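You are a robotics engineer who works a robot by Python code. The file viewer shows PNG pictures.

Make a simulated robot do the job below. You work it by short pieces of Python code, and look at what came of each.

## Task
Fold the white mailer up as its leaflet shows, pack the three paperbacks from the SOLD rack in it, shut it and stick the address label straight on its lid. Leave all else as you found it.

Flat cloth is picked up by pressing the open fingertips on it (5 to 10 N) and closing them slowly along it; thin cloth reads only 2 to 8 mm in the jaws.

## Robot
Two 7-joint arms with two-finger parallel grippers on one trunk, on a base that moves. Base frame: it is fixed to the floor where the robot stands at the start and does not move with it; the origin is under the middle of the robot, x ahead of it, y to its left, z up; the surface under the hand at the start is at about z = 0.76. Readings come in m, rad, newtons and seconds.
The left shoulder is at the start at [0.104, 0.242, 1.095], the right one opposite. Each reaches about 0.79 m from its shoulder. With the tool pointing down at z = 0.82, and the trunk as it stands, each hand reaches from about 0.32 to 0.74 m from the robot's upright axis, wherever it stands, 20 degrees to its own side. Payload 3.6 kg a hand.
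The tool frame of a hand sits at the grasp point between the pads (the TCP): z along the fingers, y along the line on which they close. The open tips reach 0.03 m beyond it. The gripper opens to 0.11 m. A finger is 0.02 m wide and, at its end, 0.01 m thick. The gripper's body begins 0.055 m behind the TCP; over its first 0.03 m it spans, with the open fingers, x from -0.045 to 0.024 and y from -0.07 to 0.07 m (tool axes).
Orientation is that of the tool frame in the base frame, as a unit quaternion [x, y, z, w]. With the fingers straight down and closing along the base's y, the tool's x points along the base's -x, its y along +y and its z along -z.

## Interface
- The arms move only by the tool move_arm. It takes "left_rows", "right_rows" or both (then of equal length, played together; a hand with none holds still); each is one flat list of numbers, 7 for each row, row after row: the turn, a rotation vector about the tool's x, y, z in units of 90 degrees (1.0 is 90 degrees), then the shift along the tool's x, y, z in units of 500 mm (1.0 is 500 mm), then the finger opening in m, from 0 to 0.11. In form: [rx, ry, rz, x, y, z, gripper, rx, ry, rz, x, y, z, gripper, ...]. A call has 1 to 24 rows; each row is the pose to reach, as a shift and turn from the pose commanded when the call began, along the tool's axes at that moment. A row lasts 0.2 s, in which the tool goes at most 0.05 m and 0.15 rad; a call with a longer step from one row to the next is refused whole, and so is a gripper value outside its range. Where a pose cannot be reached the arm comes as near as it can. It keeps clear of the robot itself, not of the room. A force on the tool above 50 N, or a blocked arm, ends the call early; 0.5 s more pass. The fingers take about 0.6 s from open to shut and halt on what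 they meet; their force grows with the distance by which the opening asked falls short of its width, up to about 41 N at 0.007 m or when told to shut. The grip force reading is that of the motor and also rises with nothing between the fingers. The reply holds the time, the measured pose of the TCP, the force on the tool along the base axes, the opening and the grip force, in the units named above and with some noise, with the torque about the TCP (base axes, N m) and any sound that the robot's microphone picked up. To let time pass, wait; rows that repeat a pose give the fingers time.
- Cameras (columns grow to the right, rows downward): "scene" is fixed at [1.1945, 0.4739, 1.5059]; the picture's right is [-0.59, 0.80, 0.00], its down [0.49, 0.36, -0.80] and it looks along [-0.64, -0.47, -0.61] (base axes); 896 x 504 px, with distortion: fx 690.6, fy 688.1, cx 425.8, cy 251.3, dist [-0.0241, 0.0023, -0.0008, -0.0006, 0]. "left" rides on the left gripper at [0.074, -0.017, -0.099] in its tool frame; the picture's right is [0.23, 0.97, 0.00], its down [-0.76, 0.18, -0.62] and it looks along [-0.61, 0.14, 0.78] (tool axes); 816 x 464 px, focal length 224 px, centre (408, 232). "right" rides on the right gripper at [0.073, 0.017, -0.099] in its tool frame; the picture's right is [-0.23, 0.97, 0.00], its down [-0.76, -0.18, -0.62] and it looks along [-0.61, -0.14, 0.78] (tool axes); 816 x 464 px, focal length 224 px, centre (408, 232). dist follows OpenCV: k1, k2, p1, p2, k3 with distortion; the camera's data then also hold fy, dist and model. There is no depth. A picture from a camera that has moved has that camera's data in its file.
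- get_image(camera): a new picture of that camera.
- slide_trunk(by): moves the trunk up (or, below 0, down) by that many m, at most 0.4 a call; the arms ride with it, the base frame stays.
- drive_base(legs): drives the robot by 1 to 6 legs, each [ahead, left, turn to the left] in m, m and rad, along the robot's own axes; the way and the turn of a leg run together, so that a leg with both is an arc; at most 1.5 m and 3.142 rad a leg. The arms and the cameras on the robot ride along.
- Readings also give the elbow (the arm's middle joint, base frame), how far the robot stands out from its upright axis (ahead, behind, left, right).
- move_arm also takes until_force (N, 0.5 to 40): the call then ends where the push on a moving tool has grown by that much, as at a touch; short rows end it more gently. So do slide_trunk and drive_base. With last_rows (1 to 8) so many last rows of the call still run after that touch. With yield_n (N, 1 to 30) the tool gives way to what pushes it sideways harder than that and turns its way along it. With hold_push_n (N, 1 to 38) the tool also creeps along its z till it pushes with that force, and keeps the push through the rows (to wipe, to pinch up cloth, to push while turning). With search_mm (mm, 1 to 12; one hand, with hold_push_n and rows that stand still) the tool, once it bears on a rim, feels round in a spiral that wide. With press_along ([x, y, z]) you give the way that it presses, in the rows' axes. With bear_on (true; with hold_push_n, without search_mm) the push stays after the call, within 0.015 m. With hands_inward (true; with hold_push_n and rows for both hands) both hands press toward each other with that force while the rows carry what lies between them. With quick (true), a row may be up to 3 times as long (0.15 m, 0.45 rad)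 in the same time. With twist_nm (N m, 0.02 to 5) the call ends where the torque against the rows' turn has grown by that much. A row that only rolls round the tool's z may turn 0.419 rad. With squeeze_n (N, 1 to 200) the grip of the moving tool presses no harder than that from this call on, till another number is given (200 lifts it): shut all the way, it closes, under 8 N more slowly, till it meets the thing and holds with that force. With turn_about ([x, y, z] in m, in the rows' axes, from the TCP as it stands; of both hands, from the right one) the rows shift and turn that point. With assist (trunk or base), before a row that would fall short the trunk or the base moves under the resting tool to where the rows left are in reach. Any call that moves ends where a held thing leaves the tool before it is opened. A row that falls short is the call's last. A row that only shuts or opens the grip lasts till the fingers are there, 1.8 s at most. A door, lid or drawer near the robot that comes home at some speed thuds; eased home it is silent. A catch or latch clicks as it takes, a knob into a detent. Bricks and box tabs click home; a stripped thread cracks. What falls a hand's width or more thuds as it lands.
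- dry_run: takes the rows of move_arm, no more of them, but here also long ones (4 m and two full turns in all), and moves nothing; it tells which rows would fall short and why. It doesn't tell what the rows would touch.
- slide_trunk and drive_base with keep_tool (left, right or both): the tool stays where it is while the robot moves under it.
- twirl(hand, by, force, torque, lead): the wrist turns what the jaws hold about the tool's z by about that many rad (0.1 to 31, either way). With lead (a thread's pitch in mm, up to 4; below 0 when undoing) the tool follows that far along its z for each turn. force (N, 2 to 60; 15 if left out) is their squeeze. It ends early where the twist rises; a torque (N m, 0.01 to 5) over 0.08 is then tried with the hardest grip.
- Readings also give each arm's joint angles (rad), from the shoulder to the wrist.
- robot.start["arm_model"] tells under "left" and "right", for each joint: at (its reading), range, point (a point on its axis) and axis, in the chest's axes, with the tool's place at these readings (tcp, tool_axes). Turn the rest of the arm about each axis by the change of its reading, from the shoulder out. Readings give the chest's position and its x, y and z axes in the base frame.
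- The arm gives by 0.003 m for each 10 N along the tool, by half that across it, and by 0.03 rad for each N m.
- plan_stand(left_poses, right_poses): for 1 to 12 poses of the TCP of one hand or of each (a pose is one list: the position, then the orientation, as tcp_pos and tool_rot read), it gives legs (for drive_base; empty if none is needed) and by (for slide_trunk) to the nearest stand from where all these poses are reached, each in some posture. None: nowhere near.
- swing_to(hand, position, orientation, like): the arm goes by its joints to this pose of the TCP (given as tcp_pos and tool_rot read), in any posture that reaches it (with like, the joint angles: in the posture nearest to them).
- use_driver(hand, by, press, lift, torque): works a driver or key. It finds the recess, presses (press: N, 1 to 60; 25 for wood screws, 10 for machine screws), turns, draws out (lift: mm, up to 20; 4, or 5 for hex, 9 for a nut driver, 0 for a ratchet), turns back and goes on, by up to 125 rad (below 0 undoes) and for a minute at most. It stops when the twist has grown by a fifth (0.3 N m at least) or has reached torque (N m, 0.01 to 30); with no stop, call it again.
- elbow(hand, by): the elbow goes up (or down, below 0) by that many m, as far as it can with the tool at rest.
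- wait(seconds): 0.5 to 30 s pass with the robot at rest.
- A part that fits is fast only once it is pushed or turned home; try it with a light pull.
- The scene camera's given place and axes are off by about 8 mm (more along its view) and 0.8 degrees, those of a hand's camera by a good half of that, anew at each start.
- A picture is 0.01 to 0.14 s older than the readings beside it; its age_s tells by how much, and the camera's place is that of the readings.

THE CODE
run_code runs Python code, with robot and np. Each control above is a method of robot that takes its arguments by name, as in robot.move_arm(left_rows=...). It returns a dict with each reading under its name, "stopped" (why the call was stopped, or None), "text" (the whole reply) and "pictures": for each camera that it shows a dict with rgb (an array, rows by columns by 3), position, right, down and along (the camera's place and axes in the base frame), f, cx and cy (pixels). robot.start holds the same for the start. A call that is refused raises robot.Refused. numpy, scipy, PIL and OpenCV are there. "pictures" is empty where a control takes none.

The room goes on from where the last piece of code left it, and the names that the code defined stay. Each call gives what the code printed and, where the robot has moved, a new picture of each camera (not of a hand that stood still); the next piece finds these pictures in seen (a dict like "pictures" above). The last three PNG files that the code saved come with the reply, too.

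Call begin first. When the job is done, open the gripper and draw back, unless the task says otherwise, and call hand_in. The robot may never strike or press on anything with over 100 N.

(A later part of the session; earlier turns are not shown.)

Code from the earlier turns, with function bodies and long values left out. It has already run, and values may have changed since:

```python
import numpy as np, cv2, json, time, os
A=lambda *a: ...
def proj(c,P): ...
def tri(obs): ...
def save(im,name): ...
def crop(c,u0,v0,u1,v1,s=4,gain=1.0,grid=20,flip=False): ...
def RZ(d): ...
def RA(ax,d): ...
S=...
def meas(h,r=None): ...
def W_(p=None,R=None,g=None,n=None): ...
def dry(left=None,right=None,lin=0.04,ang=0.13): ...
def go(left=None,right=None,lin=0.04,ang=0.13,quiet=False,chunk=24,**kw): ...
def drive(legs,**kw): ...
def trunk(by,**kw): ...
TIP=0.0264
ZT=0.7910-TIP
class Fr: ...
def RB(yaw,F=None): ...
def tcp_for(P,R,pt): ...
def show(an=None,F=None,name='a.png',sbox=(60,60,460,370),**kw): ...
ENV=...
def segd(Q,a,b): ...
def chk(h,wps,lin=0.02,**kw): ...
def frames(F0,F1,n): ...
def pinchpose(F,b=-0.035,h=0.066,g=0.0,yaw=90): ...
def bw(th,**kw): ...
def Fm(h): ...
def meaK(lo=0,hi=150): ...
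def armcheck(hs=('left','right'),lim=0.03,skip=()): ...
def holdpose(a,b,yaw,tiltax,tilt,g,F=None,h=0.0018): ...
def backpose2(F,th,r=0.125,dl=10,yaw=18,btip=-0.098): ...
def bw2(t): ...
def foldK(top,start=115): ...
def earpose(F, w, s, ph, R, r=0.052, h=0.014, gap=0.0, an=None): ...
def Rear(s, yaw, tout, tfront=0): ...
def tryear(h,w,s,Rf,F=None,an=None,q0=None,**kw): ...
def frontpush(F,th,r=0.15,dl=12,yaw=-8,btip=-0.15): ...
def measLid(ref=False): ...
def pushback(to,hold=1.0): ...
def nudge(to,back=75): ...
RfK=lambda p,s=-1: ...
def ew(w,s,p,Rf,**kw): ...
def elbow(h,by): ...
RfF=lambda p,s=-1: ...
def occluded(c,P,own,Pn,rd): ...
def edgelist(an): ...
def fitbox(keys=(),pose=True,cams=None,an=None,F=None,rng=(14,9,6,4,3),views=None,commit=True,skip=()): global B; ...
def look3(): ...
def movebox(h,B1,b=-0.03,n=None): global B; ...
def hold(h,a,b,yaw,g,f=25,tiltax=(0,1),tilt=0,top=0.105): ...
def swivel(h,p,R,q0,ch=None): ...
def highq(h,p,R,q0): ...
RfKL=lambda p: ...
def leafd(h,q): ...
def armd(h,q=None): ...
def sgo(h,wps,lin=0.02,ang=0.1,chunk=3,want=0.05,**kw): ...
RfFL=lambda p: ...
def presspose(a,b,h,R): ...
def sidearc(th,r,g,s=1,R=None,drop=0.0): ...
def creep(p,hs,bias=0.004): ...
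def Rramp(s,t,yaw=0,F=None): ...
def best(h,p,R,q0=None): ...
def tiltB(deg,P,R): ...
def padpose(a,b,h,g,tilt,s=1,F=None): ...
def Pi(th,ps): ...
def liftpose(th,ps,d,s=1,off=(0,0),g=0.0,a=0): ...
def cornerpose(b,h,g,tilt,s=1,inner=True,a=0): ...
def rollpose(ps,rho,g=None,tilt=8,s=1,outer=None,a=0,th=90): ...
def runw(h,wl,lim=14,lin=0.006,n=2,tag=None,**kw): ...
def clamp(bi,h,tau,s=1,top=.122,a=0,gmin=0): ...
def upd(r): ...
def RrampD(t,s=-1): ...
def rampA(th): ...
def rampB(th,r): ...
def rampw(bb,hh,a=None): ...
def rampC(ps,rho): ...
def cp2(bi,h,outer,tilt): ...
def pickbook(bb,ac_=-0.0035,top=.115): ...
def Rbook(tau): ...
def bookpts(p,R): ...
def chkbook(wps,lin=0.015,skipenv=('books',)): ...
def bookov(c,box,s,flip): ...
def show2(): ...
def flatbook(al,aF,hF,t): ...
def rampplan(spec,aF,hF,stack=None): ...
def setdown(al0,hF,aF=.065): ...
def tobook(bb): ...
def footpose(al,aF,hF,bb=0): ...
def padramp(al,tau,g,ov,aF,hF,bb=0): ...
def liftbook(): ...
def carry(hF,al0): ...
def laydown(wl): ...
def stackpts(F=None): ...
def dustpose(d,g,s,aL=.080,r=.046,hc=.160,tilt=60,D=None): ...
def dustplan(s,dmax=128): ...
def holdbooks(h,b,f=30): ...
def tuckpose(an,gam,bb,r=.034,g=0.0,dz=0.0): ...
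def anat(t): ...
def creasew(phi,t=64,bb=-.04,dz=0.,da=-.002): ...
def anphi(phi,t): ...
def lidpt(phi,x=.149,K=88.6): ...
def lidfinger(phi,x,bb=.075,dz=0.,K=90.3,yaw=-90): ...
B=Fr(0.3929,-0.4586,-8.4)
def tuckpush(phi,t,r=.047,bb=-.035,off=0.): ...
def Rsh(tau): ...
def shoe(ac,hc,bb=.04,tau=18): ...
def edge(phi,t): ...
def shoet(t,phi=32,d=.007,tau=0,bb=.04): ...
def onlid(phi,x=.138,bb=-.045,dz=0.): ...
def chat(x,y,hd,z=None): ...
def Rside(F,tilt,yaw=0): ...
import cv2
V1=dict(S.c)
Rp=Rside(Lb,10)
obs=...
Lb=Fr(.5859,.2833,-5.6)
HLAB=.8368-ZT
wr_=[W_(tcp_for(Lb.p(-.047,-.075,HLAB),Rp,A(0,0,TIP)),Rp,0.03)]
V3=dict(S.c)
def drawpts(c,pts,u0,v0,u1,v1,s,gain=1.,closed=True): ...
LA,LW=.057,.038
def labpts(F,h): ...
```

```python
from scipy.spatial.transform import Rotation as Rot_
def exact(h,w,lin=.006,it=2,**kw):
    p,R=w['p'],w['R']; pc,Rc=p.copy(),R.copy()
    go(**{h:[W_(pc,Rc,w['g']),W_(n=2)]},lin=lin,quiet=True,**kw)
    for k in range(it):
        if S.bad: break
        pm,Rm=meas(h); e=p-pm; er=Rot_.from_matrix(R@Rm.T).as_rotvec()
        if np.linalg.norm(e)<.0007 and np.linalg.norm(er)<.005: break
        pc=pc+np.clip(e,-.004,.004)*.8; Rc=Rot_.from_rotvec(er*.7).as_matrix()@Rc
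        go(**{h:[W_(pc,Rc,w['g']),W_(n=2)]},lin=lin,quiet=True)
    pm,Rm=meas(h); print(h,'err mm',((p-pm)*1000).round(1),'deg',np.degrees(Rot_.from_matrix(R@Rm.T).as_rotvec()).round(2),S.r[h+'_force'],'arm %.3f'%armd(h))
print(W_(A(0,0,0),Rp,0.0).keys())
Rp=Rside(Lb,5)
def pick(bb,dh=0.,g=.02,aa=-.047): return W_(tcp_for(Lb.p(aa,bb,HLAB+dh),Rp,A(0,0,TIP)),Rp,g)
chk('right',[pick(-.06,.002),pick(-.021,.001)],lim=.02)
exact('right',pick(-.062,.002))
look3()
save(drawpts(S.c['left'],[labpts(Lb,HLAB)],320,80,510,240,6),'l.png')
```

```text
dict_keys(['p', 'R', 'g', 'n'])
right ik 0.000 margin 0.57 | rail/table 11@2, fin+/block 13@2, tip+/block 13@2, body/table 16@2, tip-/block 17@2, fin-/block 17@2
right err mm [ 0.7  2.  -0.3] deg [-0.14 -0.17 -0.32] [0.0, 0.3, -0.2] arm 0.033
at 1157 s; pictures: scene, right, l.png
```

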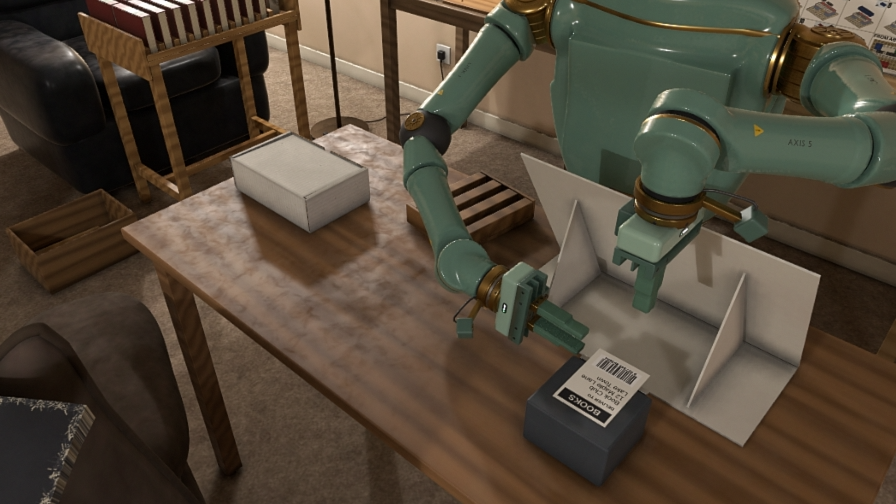

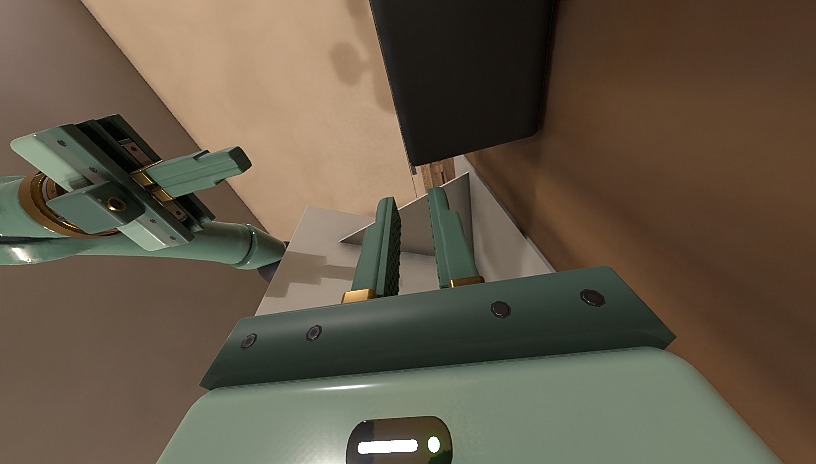

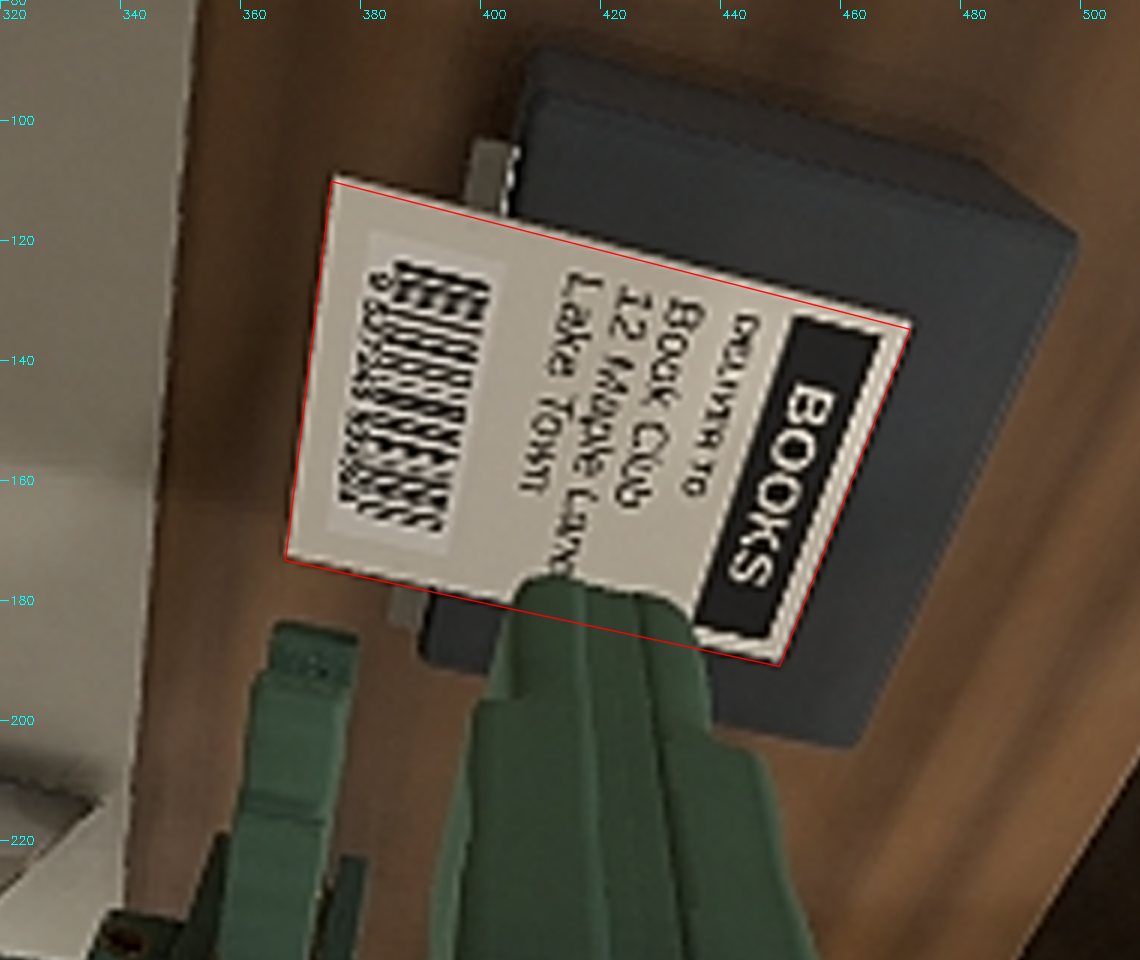

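```python
exact('right',pick(-.04,.0015,aa=-.0465),it=0,until_force=4)
if not S.bad: exact('right',pick(-.021,.0015,aa=-.0465),it=2,until_force=4)
look3(); V4=dict(S.c)
save(drawpts(S.c['left'],[labpts(Lb,HLAB)],320,80,510,240,6),'l.png')
save(drawpts(S.c['right'],[],350,100,490,260,6,1.3),'r.png')
print(Lb.inv(meas('right')[0]+meas('right')[1]@A(0,0,TIP)),armd('right'))
```

```text
right err mm [-2.6 -1.6  4.5] deg [-0.14 -0.17 -0.32] [0.2, -0.6, 0.5] arm 0.030
right err mm [ 0.  -0.4  0.9] deg [0.06 0.58 0.21] [0.1, 0.3, -0.6] arm 0.034
[-0.0464 -0.0206  0.0728] 0.03362877033183771
at 1162 s; pictures: scene, right, l.png, r.png
```

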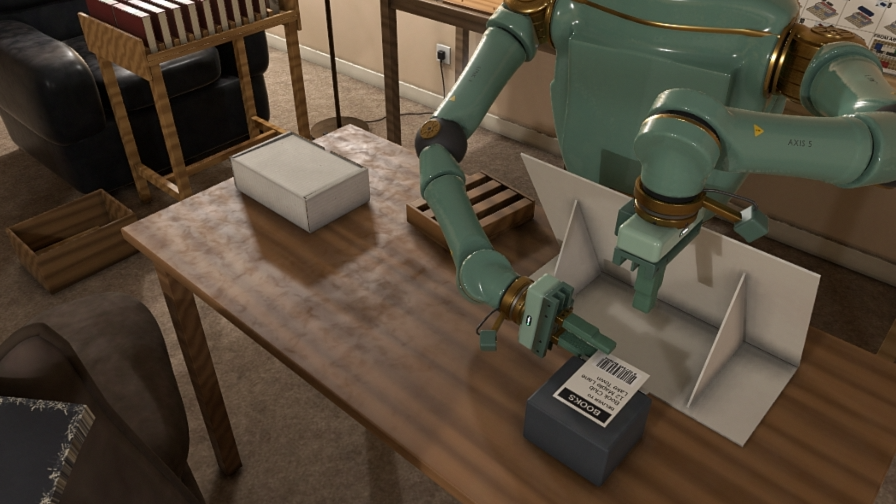

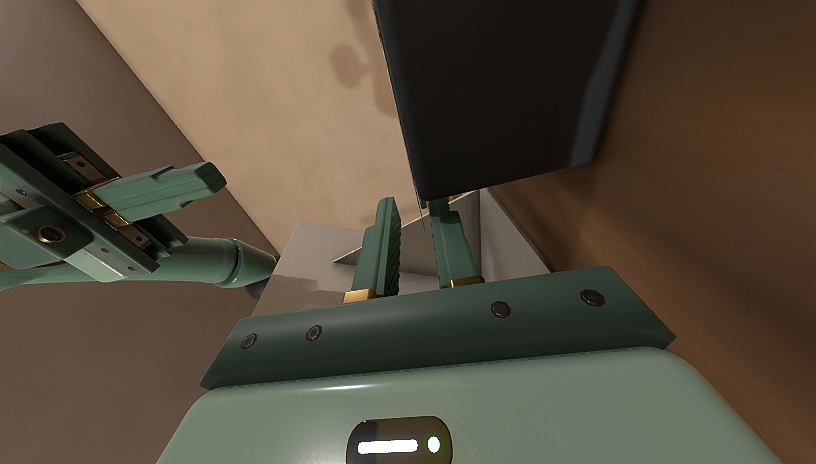

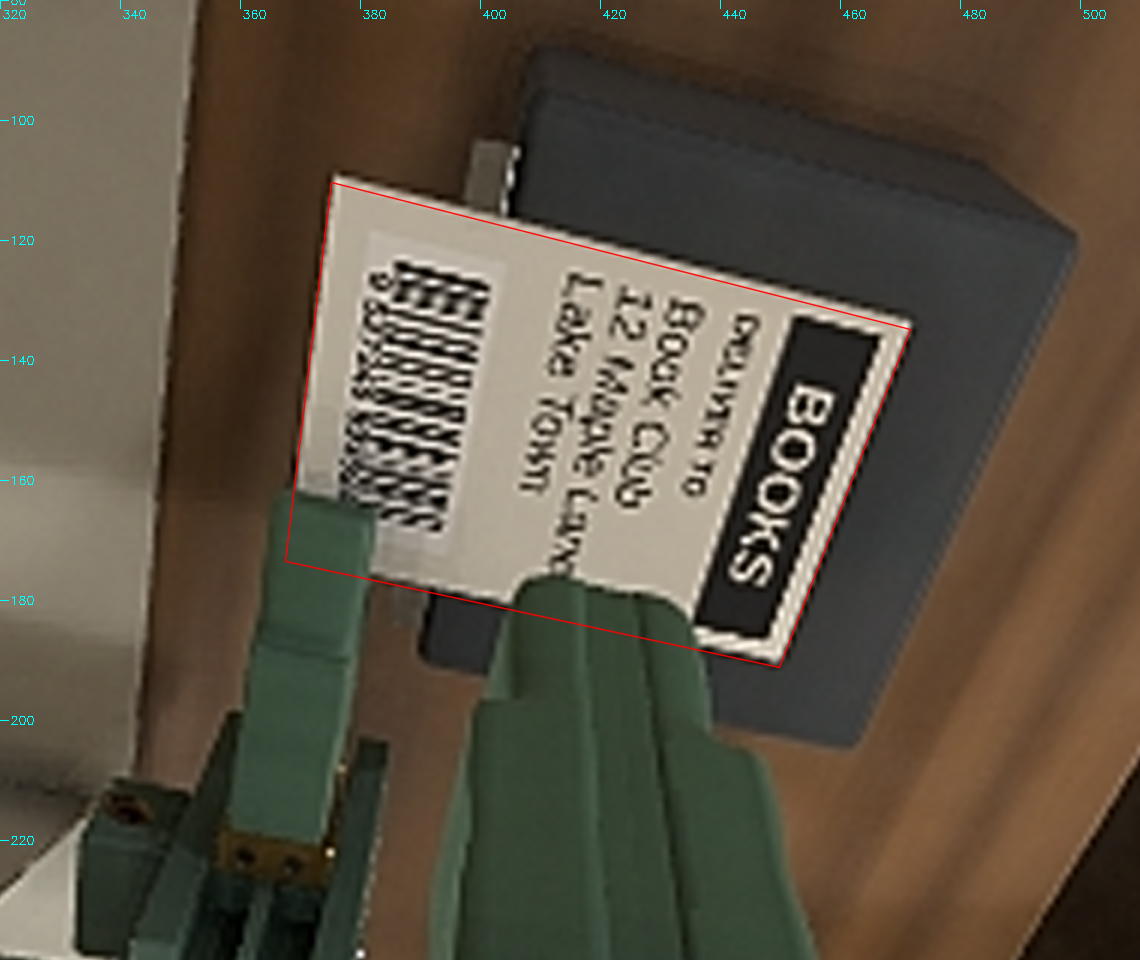

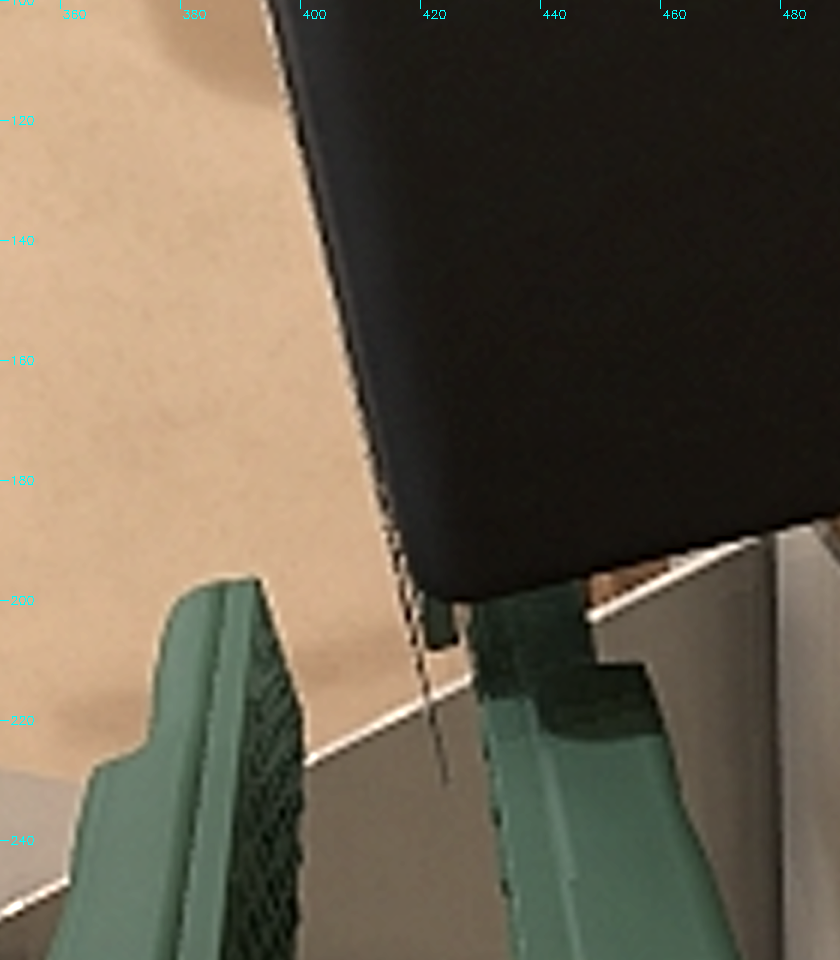

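```python
p_,R_=S.cmd['right']
go(right=[W_(p_,R_,.012),W_(p_,R_,.006),W_(p_,R_,0.0),W_(n=3)])
print(S.r['right_ft_torque'],S.texts[-2:])
look3(); V5=dict(S.c)
save(drawpts(S.c['left'],[labpts(Lb,HLAB)],320,80,510,240,6),'l.png')
save(drawpts(S.c['right'],[],330,0,490,260,4,1.3),'r.png')
```

```text
R p [0.5346 0.2411 0.8401] z [ 0.1   0.99 -0.08] y [ 0.   -0.08 -1.  ] F [0.2, 0.4, 1.0] w 0.0 gf 38.1
[0.09, -0.05, 0.02] [(654.8, ['heard: click, click']), (742.0, ['heard: click, click'])]
at 1163 s; pictures: scene, right, l.png, r.png
```

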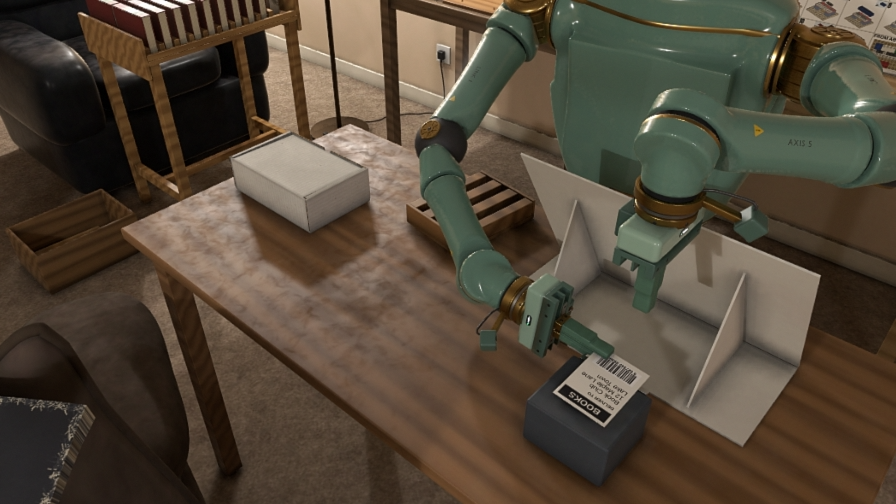

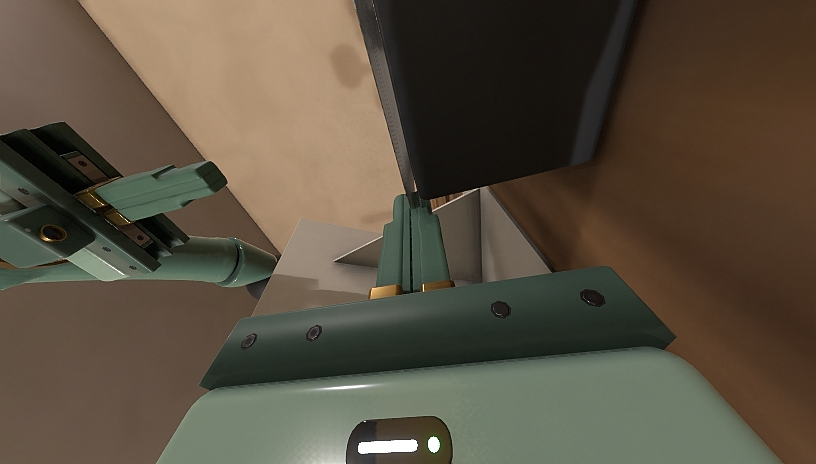

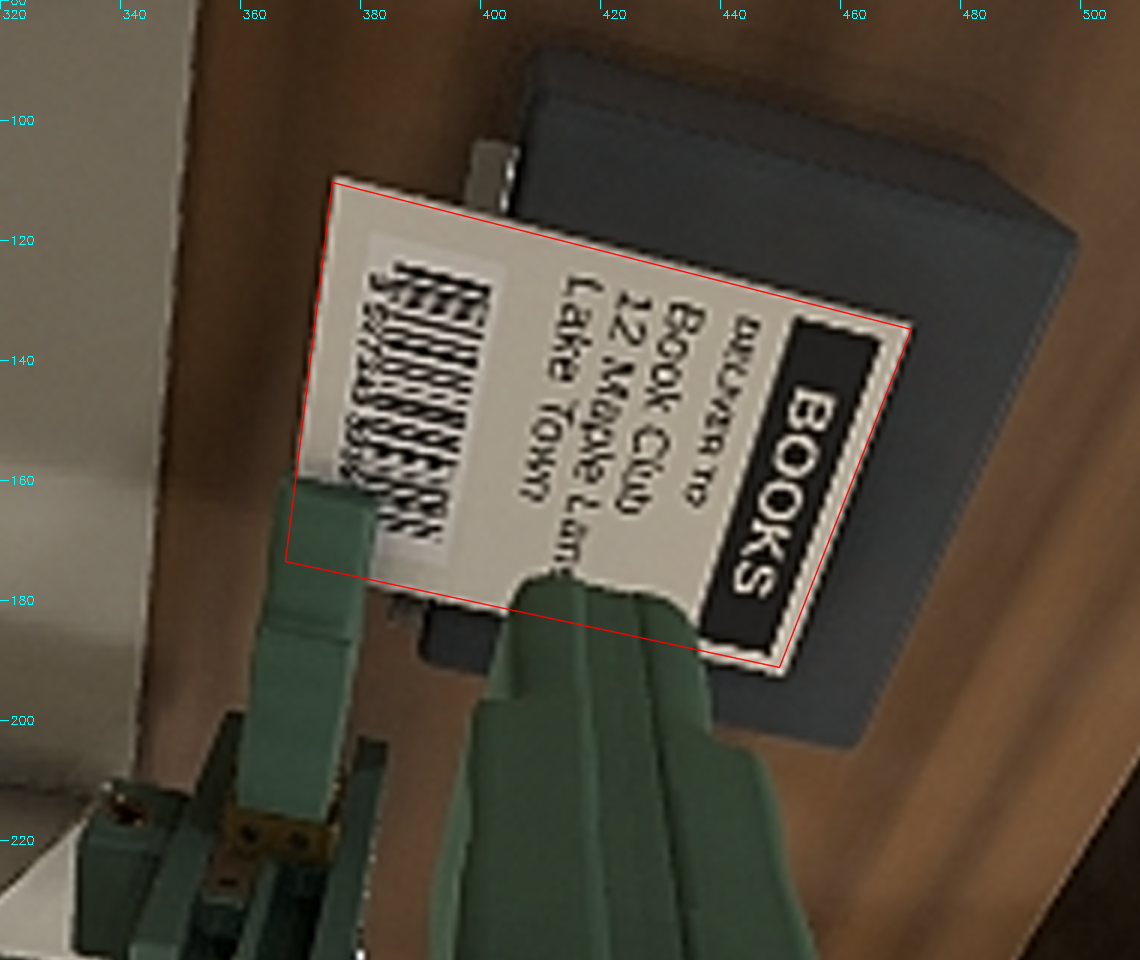

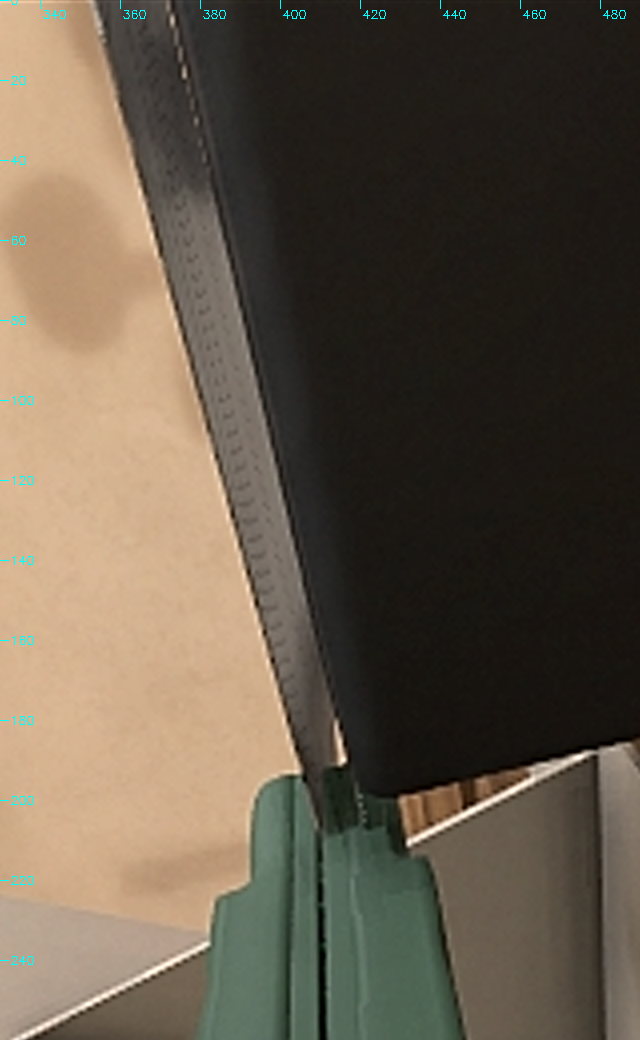

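```python
p_,R_=S.cmd['right']
ok=runw('right',[W_(p_+A(0,0,d_),R_,0.0) for d_ in (.005,.010,.016)],lin=.003,lim=8)
look3(); V6=dict(S.c)
pm,Rm=meas('right'); 
def labfromhand(T):
    pm,Rm=meas('right'); return [pm+Rm@q for q in T]
# label corners in the tool frame, as gripped
TLAB=[A(a_+.0464,0,TIP+b_+.0206) for a_,b_ in ((-LA,-LW),(-LA,LW),(LA,LW),(LA,-LW))]
save(drawpts(S.c['left'],[labfromhand(TLAB)],320,80,510,240,6),'l.png')
save(drawpts(S.c['right'],[labfromhand(TLAB)],300,0,490,260,4,1.3),'r.png')
```

```text
0 [0.0588 0.7374 0.079 ] [0.0588 0.7374 0.079 ] [-0.5 -0.3 -0.3] [-0.   0.   0.2] gf 38.0 0.039 0
1 [0.0571 0.7382 0.0829] [0.0571 0.7382 0.0829] [-0.2  0.6  0.3] [-0.1 -0.1  0.1] gf 38.0 0.043 0
2 [0.0588 0.7378 0.0892] [0.0588 0.7378 0.0892] [ 0.1 -0.5  0.3] [-0.3 -0.3 -0.1] gf 38.2 0.048 0
at 1166 s; pictures: scene, right, l.png, r.png
```

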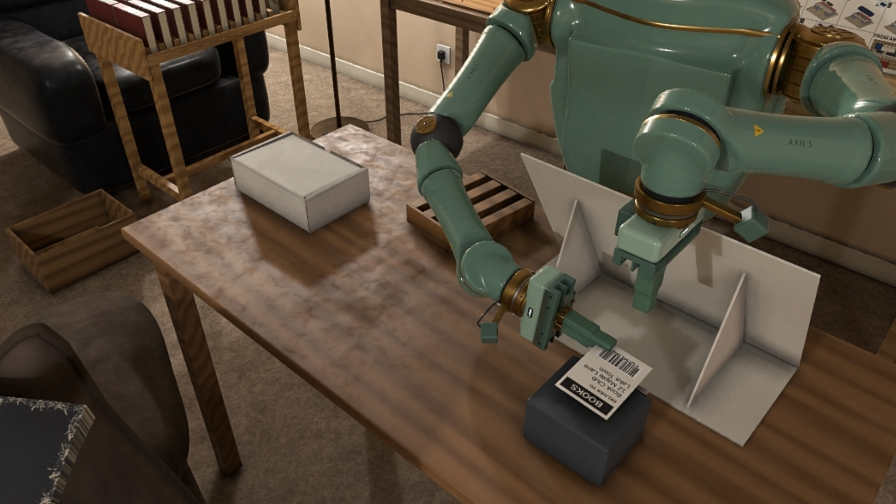

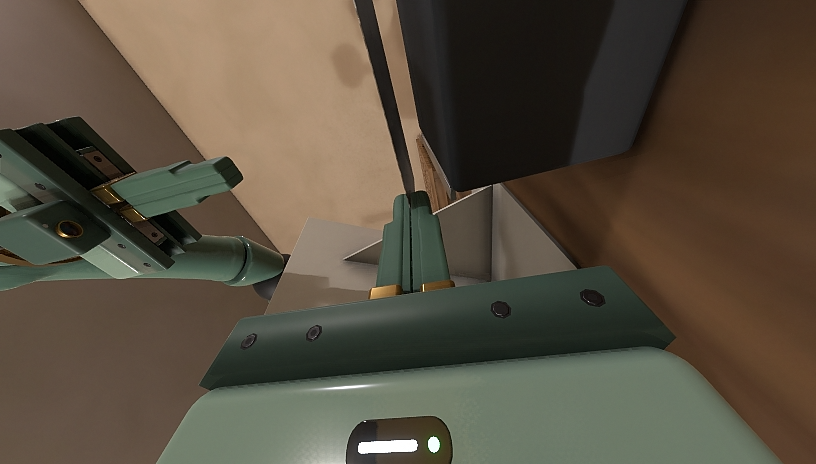

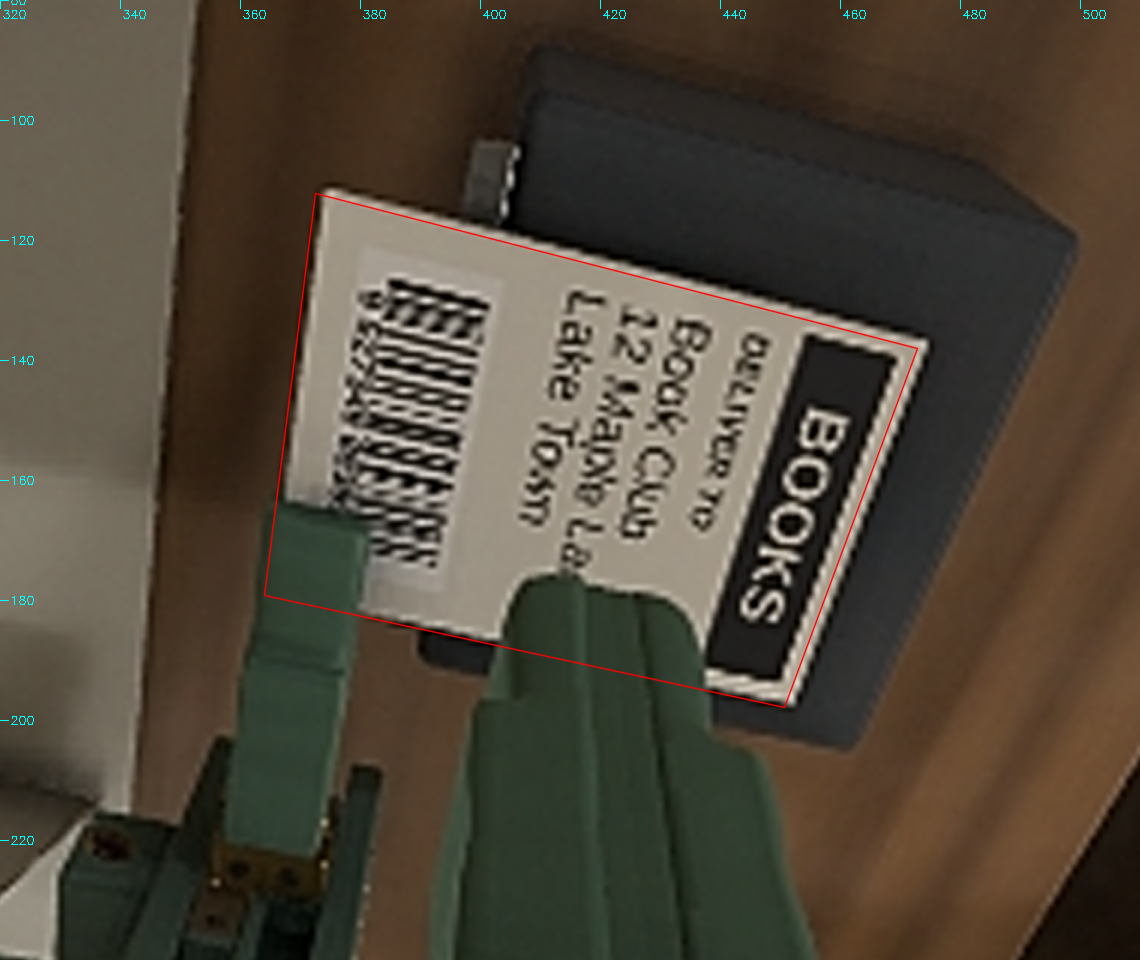

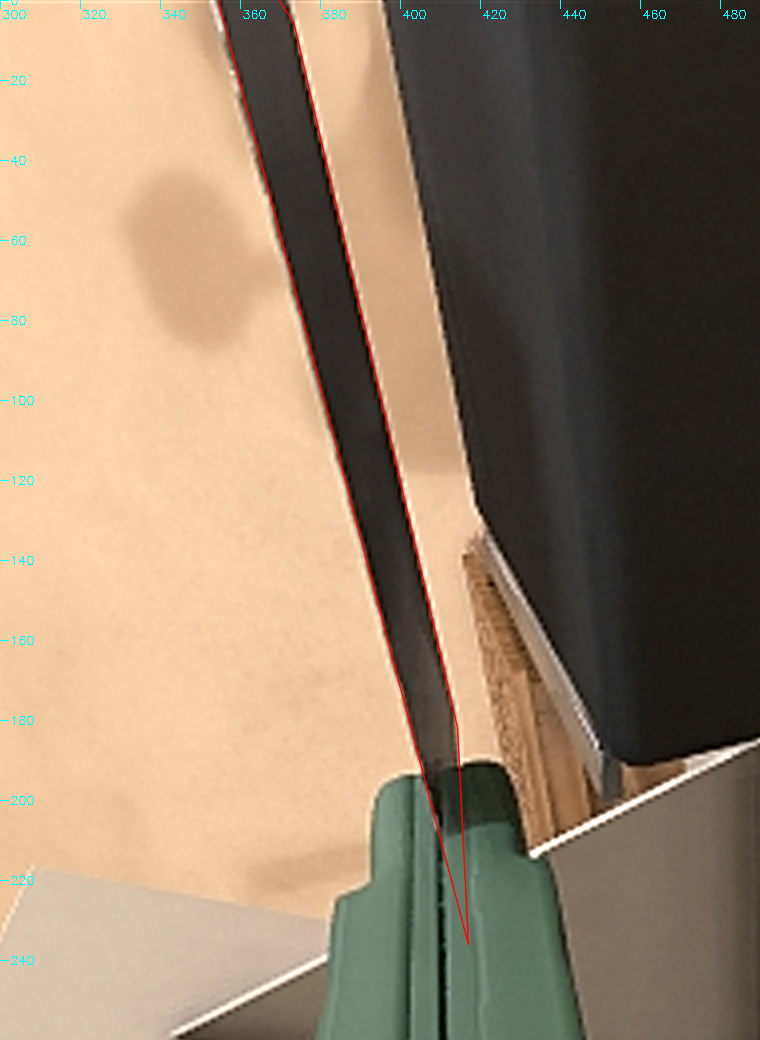

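```python
p_,R_=S.cmd['right']
wr_=[W_(p_+A(0.005,-.03,.03),R_,0.0),W_(A(.55,.12,.95),Rside(Lb,12),0.0),W_(A(.55,.08,1.02),Rside(Lb,15),0.0)]
chk('right',wr_,lim=.02)
sgo('right',wr_,lin=.02)
trunk(.18)
print(S.r['left_elbow'],S.r['right_elbow'],S.r['right_gripper_force'])
```

```text
right ik 0.000 margin 0.64 | 
arm clearance up62 68 83 101 113 128
R p [0.552  0.0814 1.0172] z [ 0.09  0.96 -0.26] y [-0.02 -0.26 -0.97] F [-0.5, -0.2, -0.1] w 0.0 gf 38.0
L p [0.5802 0.3106 1.1884] z [-0. -0. -1.] y [ 1.  -0.1 -0. ] F [0.1, 0.6, 0.6] w 0.0001 gf 30.3
R p [0.5522 0.0806 1.197 ] z [ 0.1   0.96 -0.26] y [-0.02 -0.26 -0.96] F [1.2, -0.8, 0.7] w 0.0 gf 37.4
left [1.681, 0.326, -1.323, 0.862, 2.244, -2.253, -0.337] elbow [0.3185, 0.4271, 1.3181]
right [1.635, 0.55, -1.738, 1.278, -0.393, 0.848, -0.173] elbow [0.3013, -0.2676, 1.2914]
base [-0.0265, 0.1065, 0.009] chest [-0.0001, 0.1099, 1.2987] travel [-0.411, 0.352] out [0.666, 0.288, 0.387, 0.452]
[0.3185, 0.4271, 1.3181] [0.3013, -0.2676, 1.2914] 37.4
at 1175 s; pictures: scene, right, left
```

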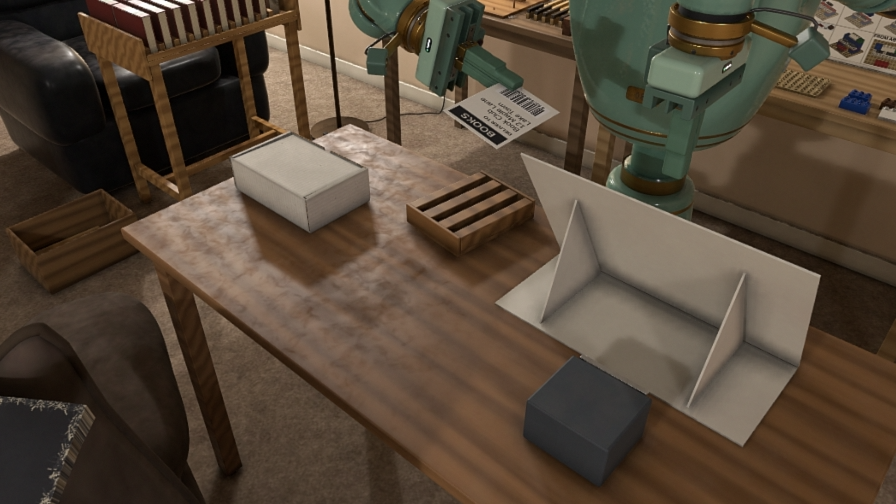

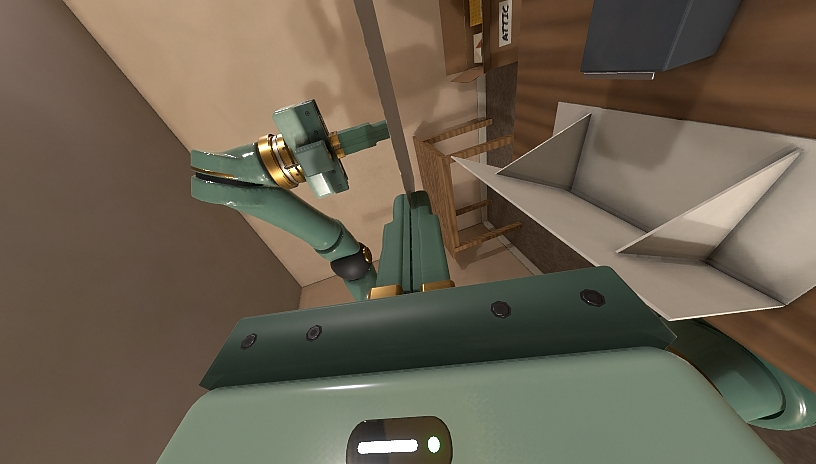

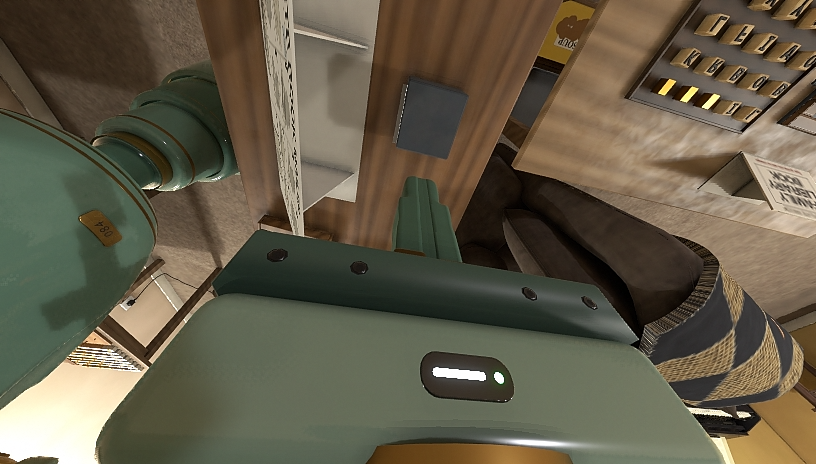

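```python
drive([[-.10,0,0],[0,-.53,-.06]])
print(S.r['stopped'])
ENV.pop('books',None)
if not S.r['stopped']:
    trunk(-.09); 
    print(armd('left'),armd('right'))
    trunk(-.08)
    print(armd('left'),armd('right'))
look3(); fitbox(('K','lid'),rng=(9,6,4,3)); show(sbox=(200,60,440,250))
```

```text
L p [ 0.4755 -0.259   1.1888] z [-0. -0. -1.] y [ 0.99 -0.16 -0.  ] F [-0.8, -0.2, 0.2] w 0.0001 gf 30.6
R p [ 0.434  -0.4853  1.1977] z [ 0.15  0.95 -0.26] y [-0.04 -0.26 -0.96] F [0.1, 0.5, 0.2] w 0.0 gf 37.9
left [1.682, 0.325, -1.325, 0.86, 2.246, -2.255, -0.335] elbow [0.2236, -0.1304, 1.3189]
right [1.635, 0.55, -1.738, 1.279, -0.391, 0.848, -0.173] elbow [0.1644, -0.8219, 1.2921]
base [-0.1408, -0.4257, -0.052] chest [-0.116, -0.425, 1.2994] travel [-0.412, 0.351] out [0.665, 0.319, 0.388, 0.451]
None
L p [ 0.4754 -0.2578  1.0993] z [ 0.  0. -1.] y [ 0.99 -0.16  0.  ] F [0.0, -0.3, 0.3] w 0.0001 gf 30.6
R p [ 0.4339 -0.4855  1.1091] z [ 0.16  0.95 -0.26] y [-0.04 -0.26 -0.96] F [0.8, 0.4, 0.0] w 0.0 gf 38.4
left [1.723, 0.41, -1.307, 1.052, 2.29, -2.292, -0.206] elbow [0.2406, -0.1054, 1.2212]
right [1.511, 0.614, -1.429, 1.415, -0.794, 0.836, 0.103] elbow [0.1733, -0.8347, 1.166]
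base [-0.1407, -0.4254, -0.052] chest [-0.0938, -0.4259, 1.2107] travel [-0.322, 0.441] out [0.664, 0.319, 0.414, 0.468]
Traceback (most recent call last):
  File "code198", line 6, in <module>
    print(armd('left'),armd('right'))
          ~~~~^^^^^^^^
  File "code74", line 5, in armd
    for k in ('leaf','books','rack'): d=min(d,segd(ENV[k],a,b).min()-0.06)
                                                   ~~~^^^
KeyError: 'books'
at 1181 s; pictures: scene, right, left
```

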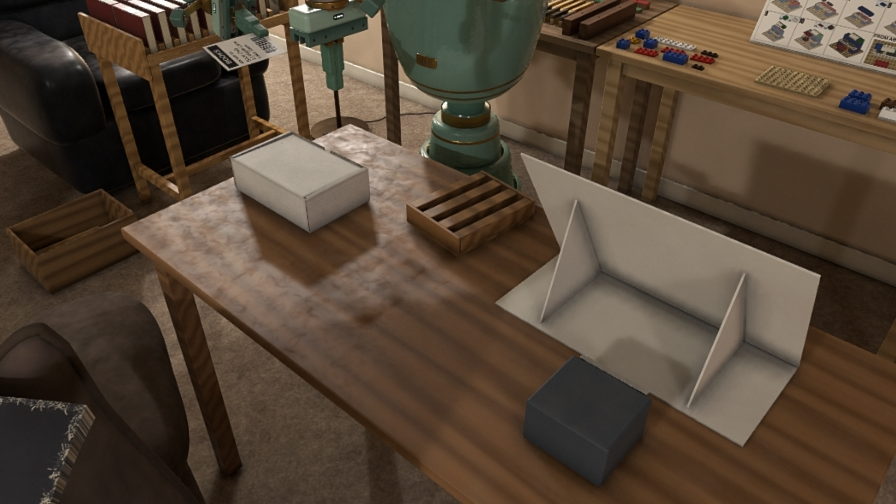

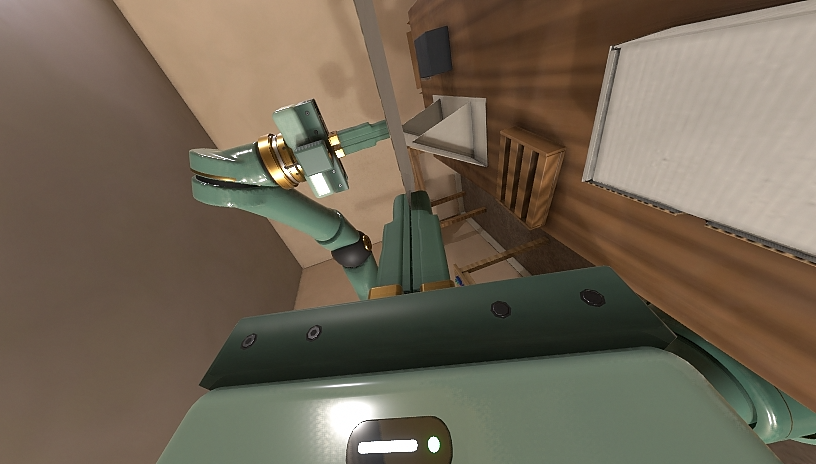

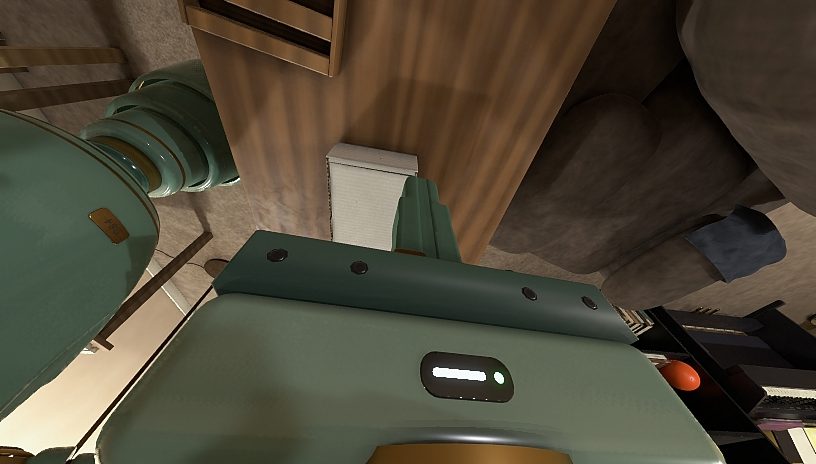

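```python
ENV['books']=np.array([B.p(a_,b_,h_) for a_ in (-.03,0,.03,.07) for b_ in (-.08,-.04,0,.04,.08) for h_ in (.01,.04)])
trunk(-.08)
SL=1.8
def lidh(a_): return .0753-(.0756-a_)*np.tan(np.radians(SL))
def Rplace(th,yaw=0.): return RZ(yaw)@RA(B.v(0,1),-SL)@Rside(B,th)
print((Rplace(17)[:,0]@B.R).round(3),(Rplace(17)[:,2]@B.R).round(3))
EM=(TLAB[1]+TLAB[2])/2   # middle of the label's left edge in the tool frame
def place(gap,th=17,yaw=0.,da=0.,db=0.,g=0.0):
    R=Rplace(th,yaw); return W_(tcp_for(B.p(da,.019+db,lidh(0)+gap),R,EM),R,g)
def pinL(dh,bb=.022,g=.05,aa=0.): 
    R=RA(B.v(0,1),-SL)@RB(-90); return W_(tcp_for(B.p(aa,bb,lidh(aa)+dh),R,A(0,0,TIP)),R,g)
wr_=[place(.10),place(.025)]; wl_=[pinL(.12,.07),pinL(.07,.05)]
print(dry(right=wr_)['text']); chk('right',wr_+[place(0)],lim=.012); chk('left',wl_,lim=.02)
```

```text
L p [ 0.4747 -0.2583  1.02  ] z [-0. -0. -1.] y [ 0.99 -0.16  0.  ] F [0.2, -0.2, 0.1] w 0.0001 gf 30.1
R p [ 0.4335 -0.4867  1.0285] z [ 0.16  0.95 -0.26] y [-0.04 -0.26 -0.97] F [-0.5, 0.1, 0.2] w 0.0 gf 37.6
left [1.841, 0.506, -1.407, 1.246, 2.354, -2.218, -0.141] elbow [0.2575, -0.0798, 1.1528]
right [1.463, 0.658, -1.265, 1.557, -1.012, 0.829, 0.279] elbow [0.1839, -0.8515, 1.0531]
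base [-0.1408, -0.4254, -0.052] chest [-0.0683, -0.4268, 1.1309] travel [-0.242, 0.521] out [0.665, 0.319, 0.439, 0.485]
[1.    0.    0.031] [ 0.009  0.956 -0.292]
dry: every row is in reach
every row is in reach
right ik 0.000 margin 0.66 | rail/sR 6@11, rail/oR 6@11, tip+/lid 7@11, fin+/lid 8@11, rail/eFR 10@11, rail/F 12@11, rail/iR 12@11
left ik 0.000 margin 0.51 | motor/other 8@10, body/other 13@10, wrist/other 14@10
at 1183 s; pictures: scene, right, left
```

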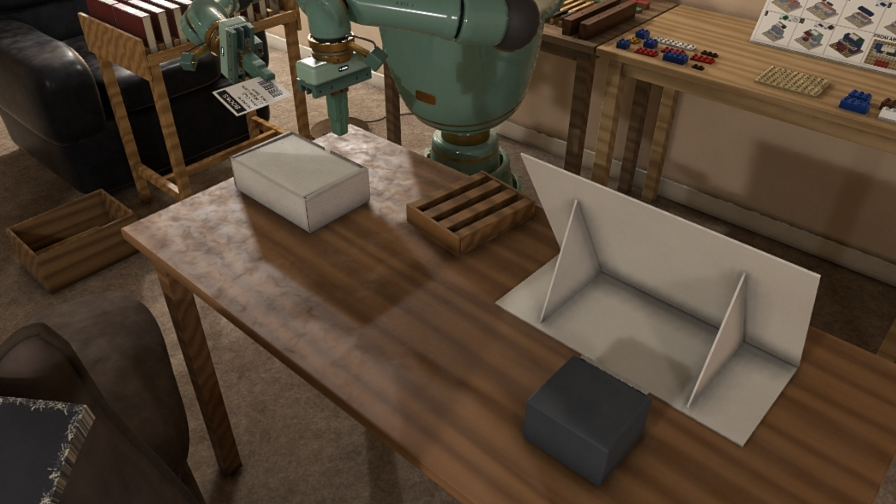

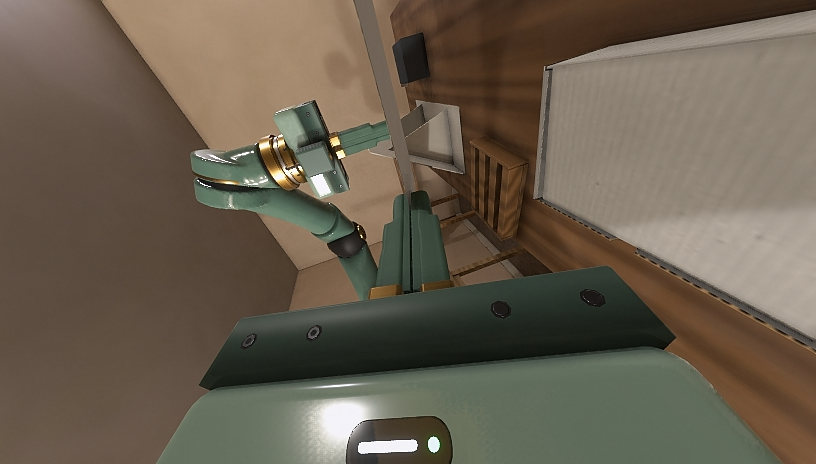

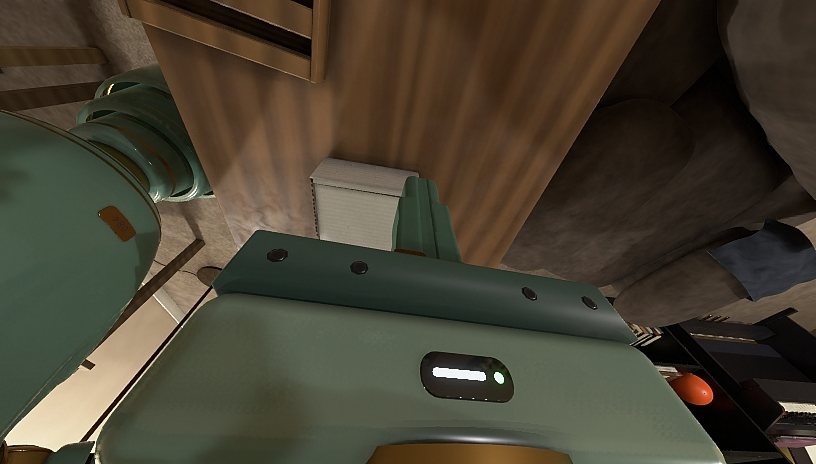

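```python
sgo('right',[place(.10),place(.04)],lin=.02)
exact('right',place(.02),it=2)
wl_=[pinL(.12,.07,.1),pinL(.085,.015,.1)]
chk('left',wl_,lim=.03)
sgo('left',wl_,lin=.03)
look3(); fitbox(('K','lid'),rng=(6,4,3)); V7=dict(S.c)
def lidrect(): return [B.p(a_,b_,lidh(a_)) for a_,b_ in ((-.0734,-.109),(-.0734,.109),(.0756,.109),(.0756,-.109))]
def target(): return [B.p(a_,b_-.019,lidh(a_)) for a_,b_ in ((-LA,-LW),(-LA,LW),(LA,LW),(LA,-LW))]
save(drawpts(S.c['left'],[labfromhand(TLAB),lidrect()],280,40,560,290,5),'l.png')
save(drawpts(S.c['scene'],[labfromhand(TLAB),lidrect()],220,100,390,240,7),'s.png')
```

```text
arm clearance 222 200 142
R p [ 0.3484 -0.5178  0.8991] z [ 0.11  0.95 -0.29] y [ 0.01 -0.29 -0.96] F [0.1, -0.4, -0.4] w 0.0 gf 38.2
right err mm [ 0.4  0.3 -2.5] deg [0.02 0.19 0.23] [0.4, 0.2, 0.4] arm 0.126
left ik 0.000 margin 0.51 | 
arm clearance 178 196 221
L p [ 0.4025 -0.4469  0.9468] z [ 0.03 -0.   -1.  ] y [ 0.99 -0.11  0.03] F [-0.3, -0.6, -0.1] w 0.1 gf 0.0
fit (0.4030 -0.4608 -6.3) {'K': 91.2, 'lid': 89.6} n 474 med 0.46
at 1192 s; pictures: scene, right, left, l.png, s.png
```

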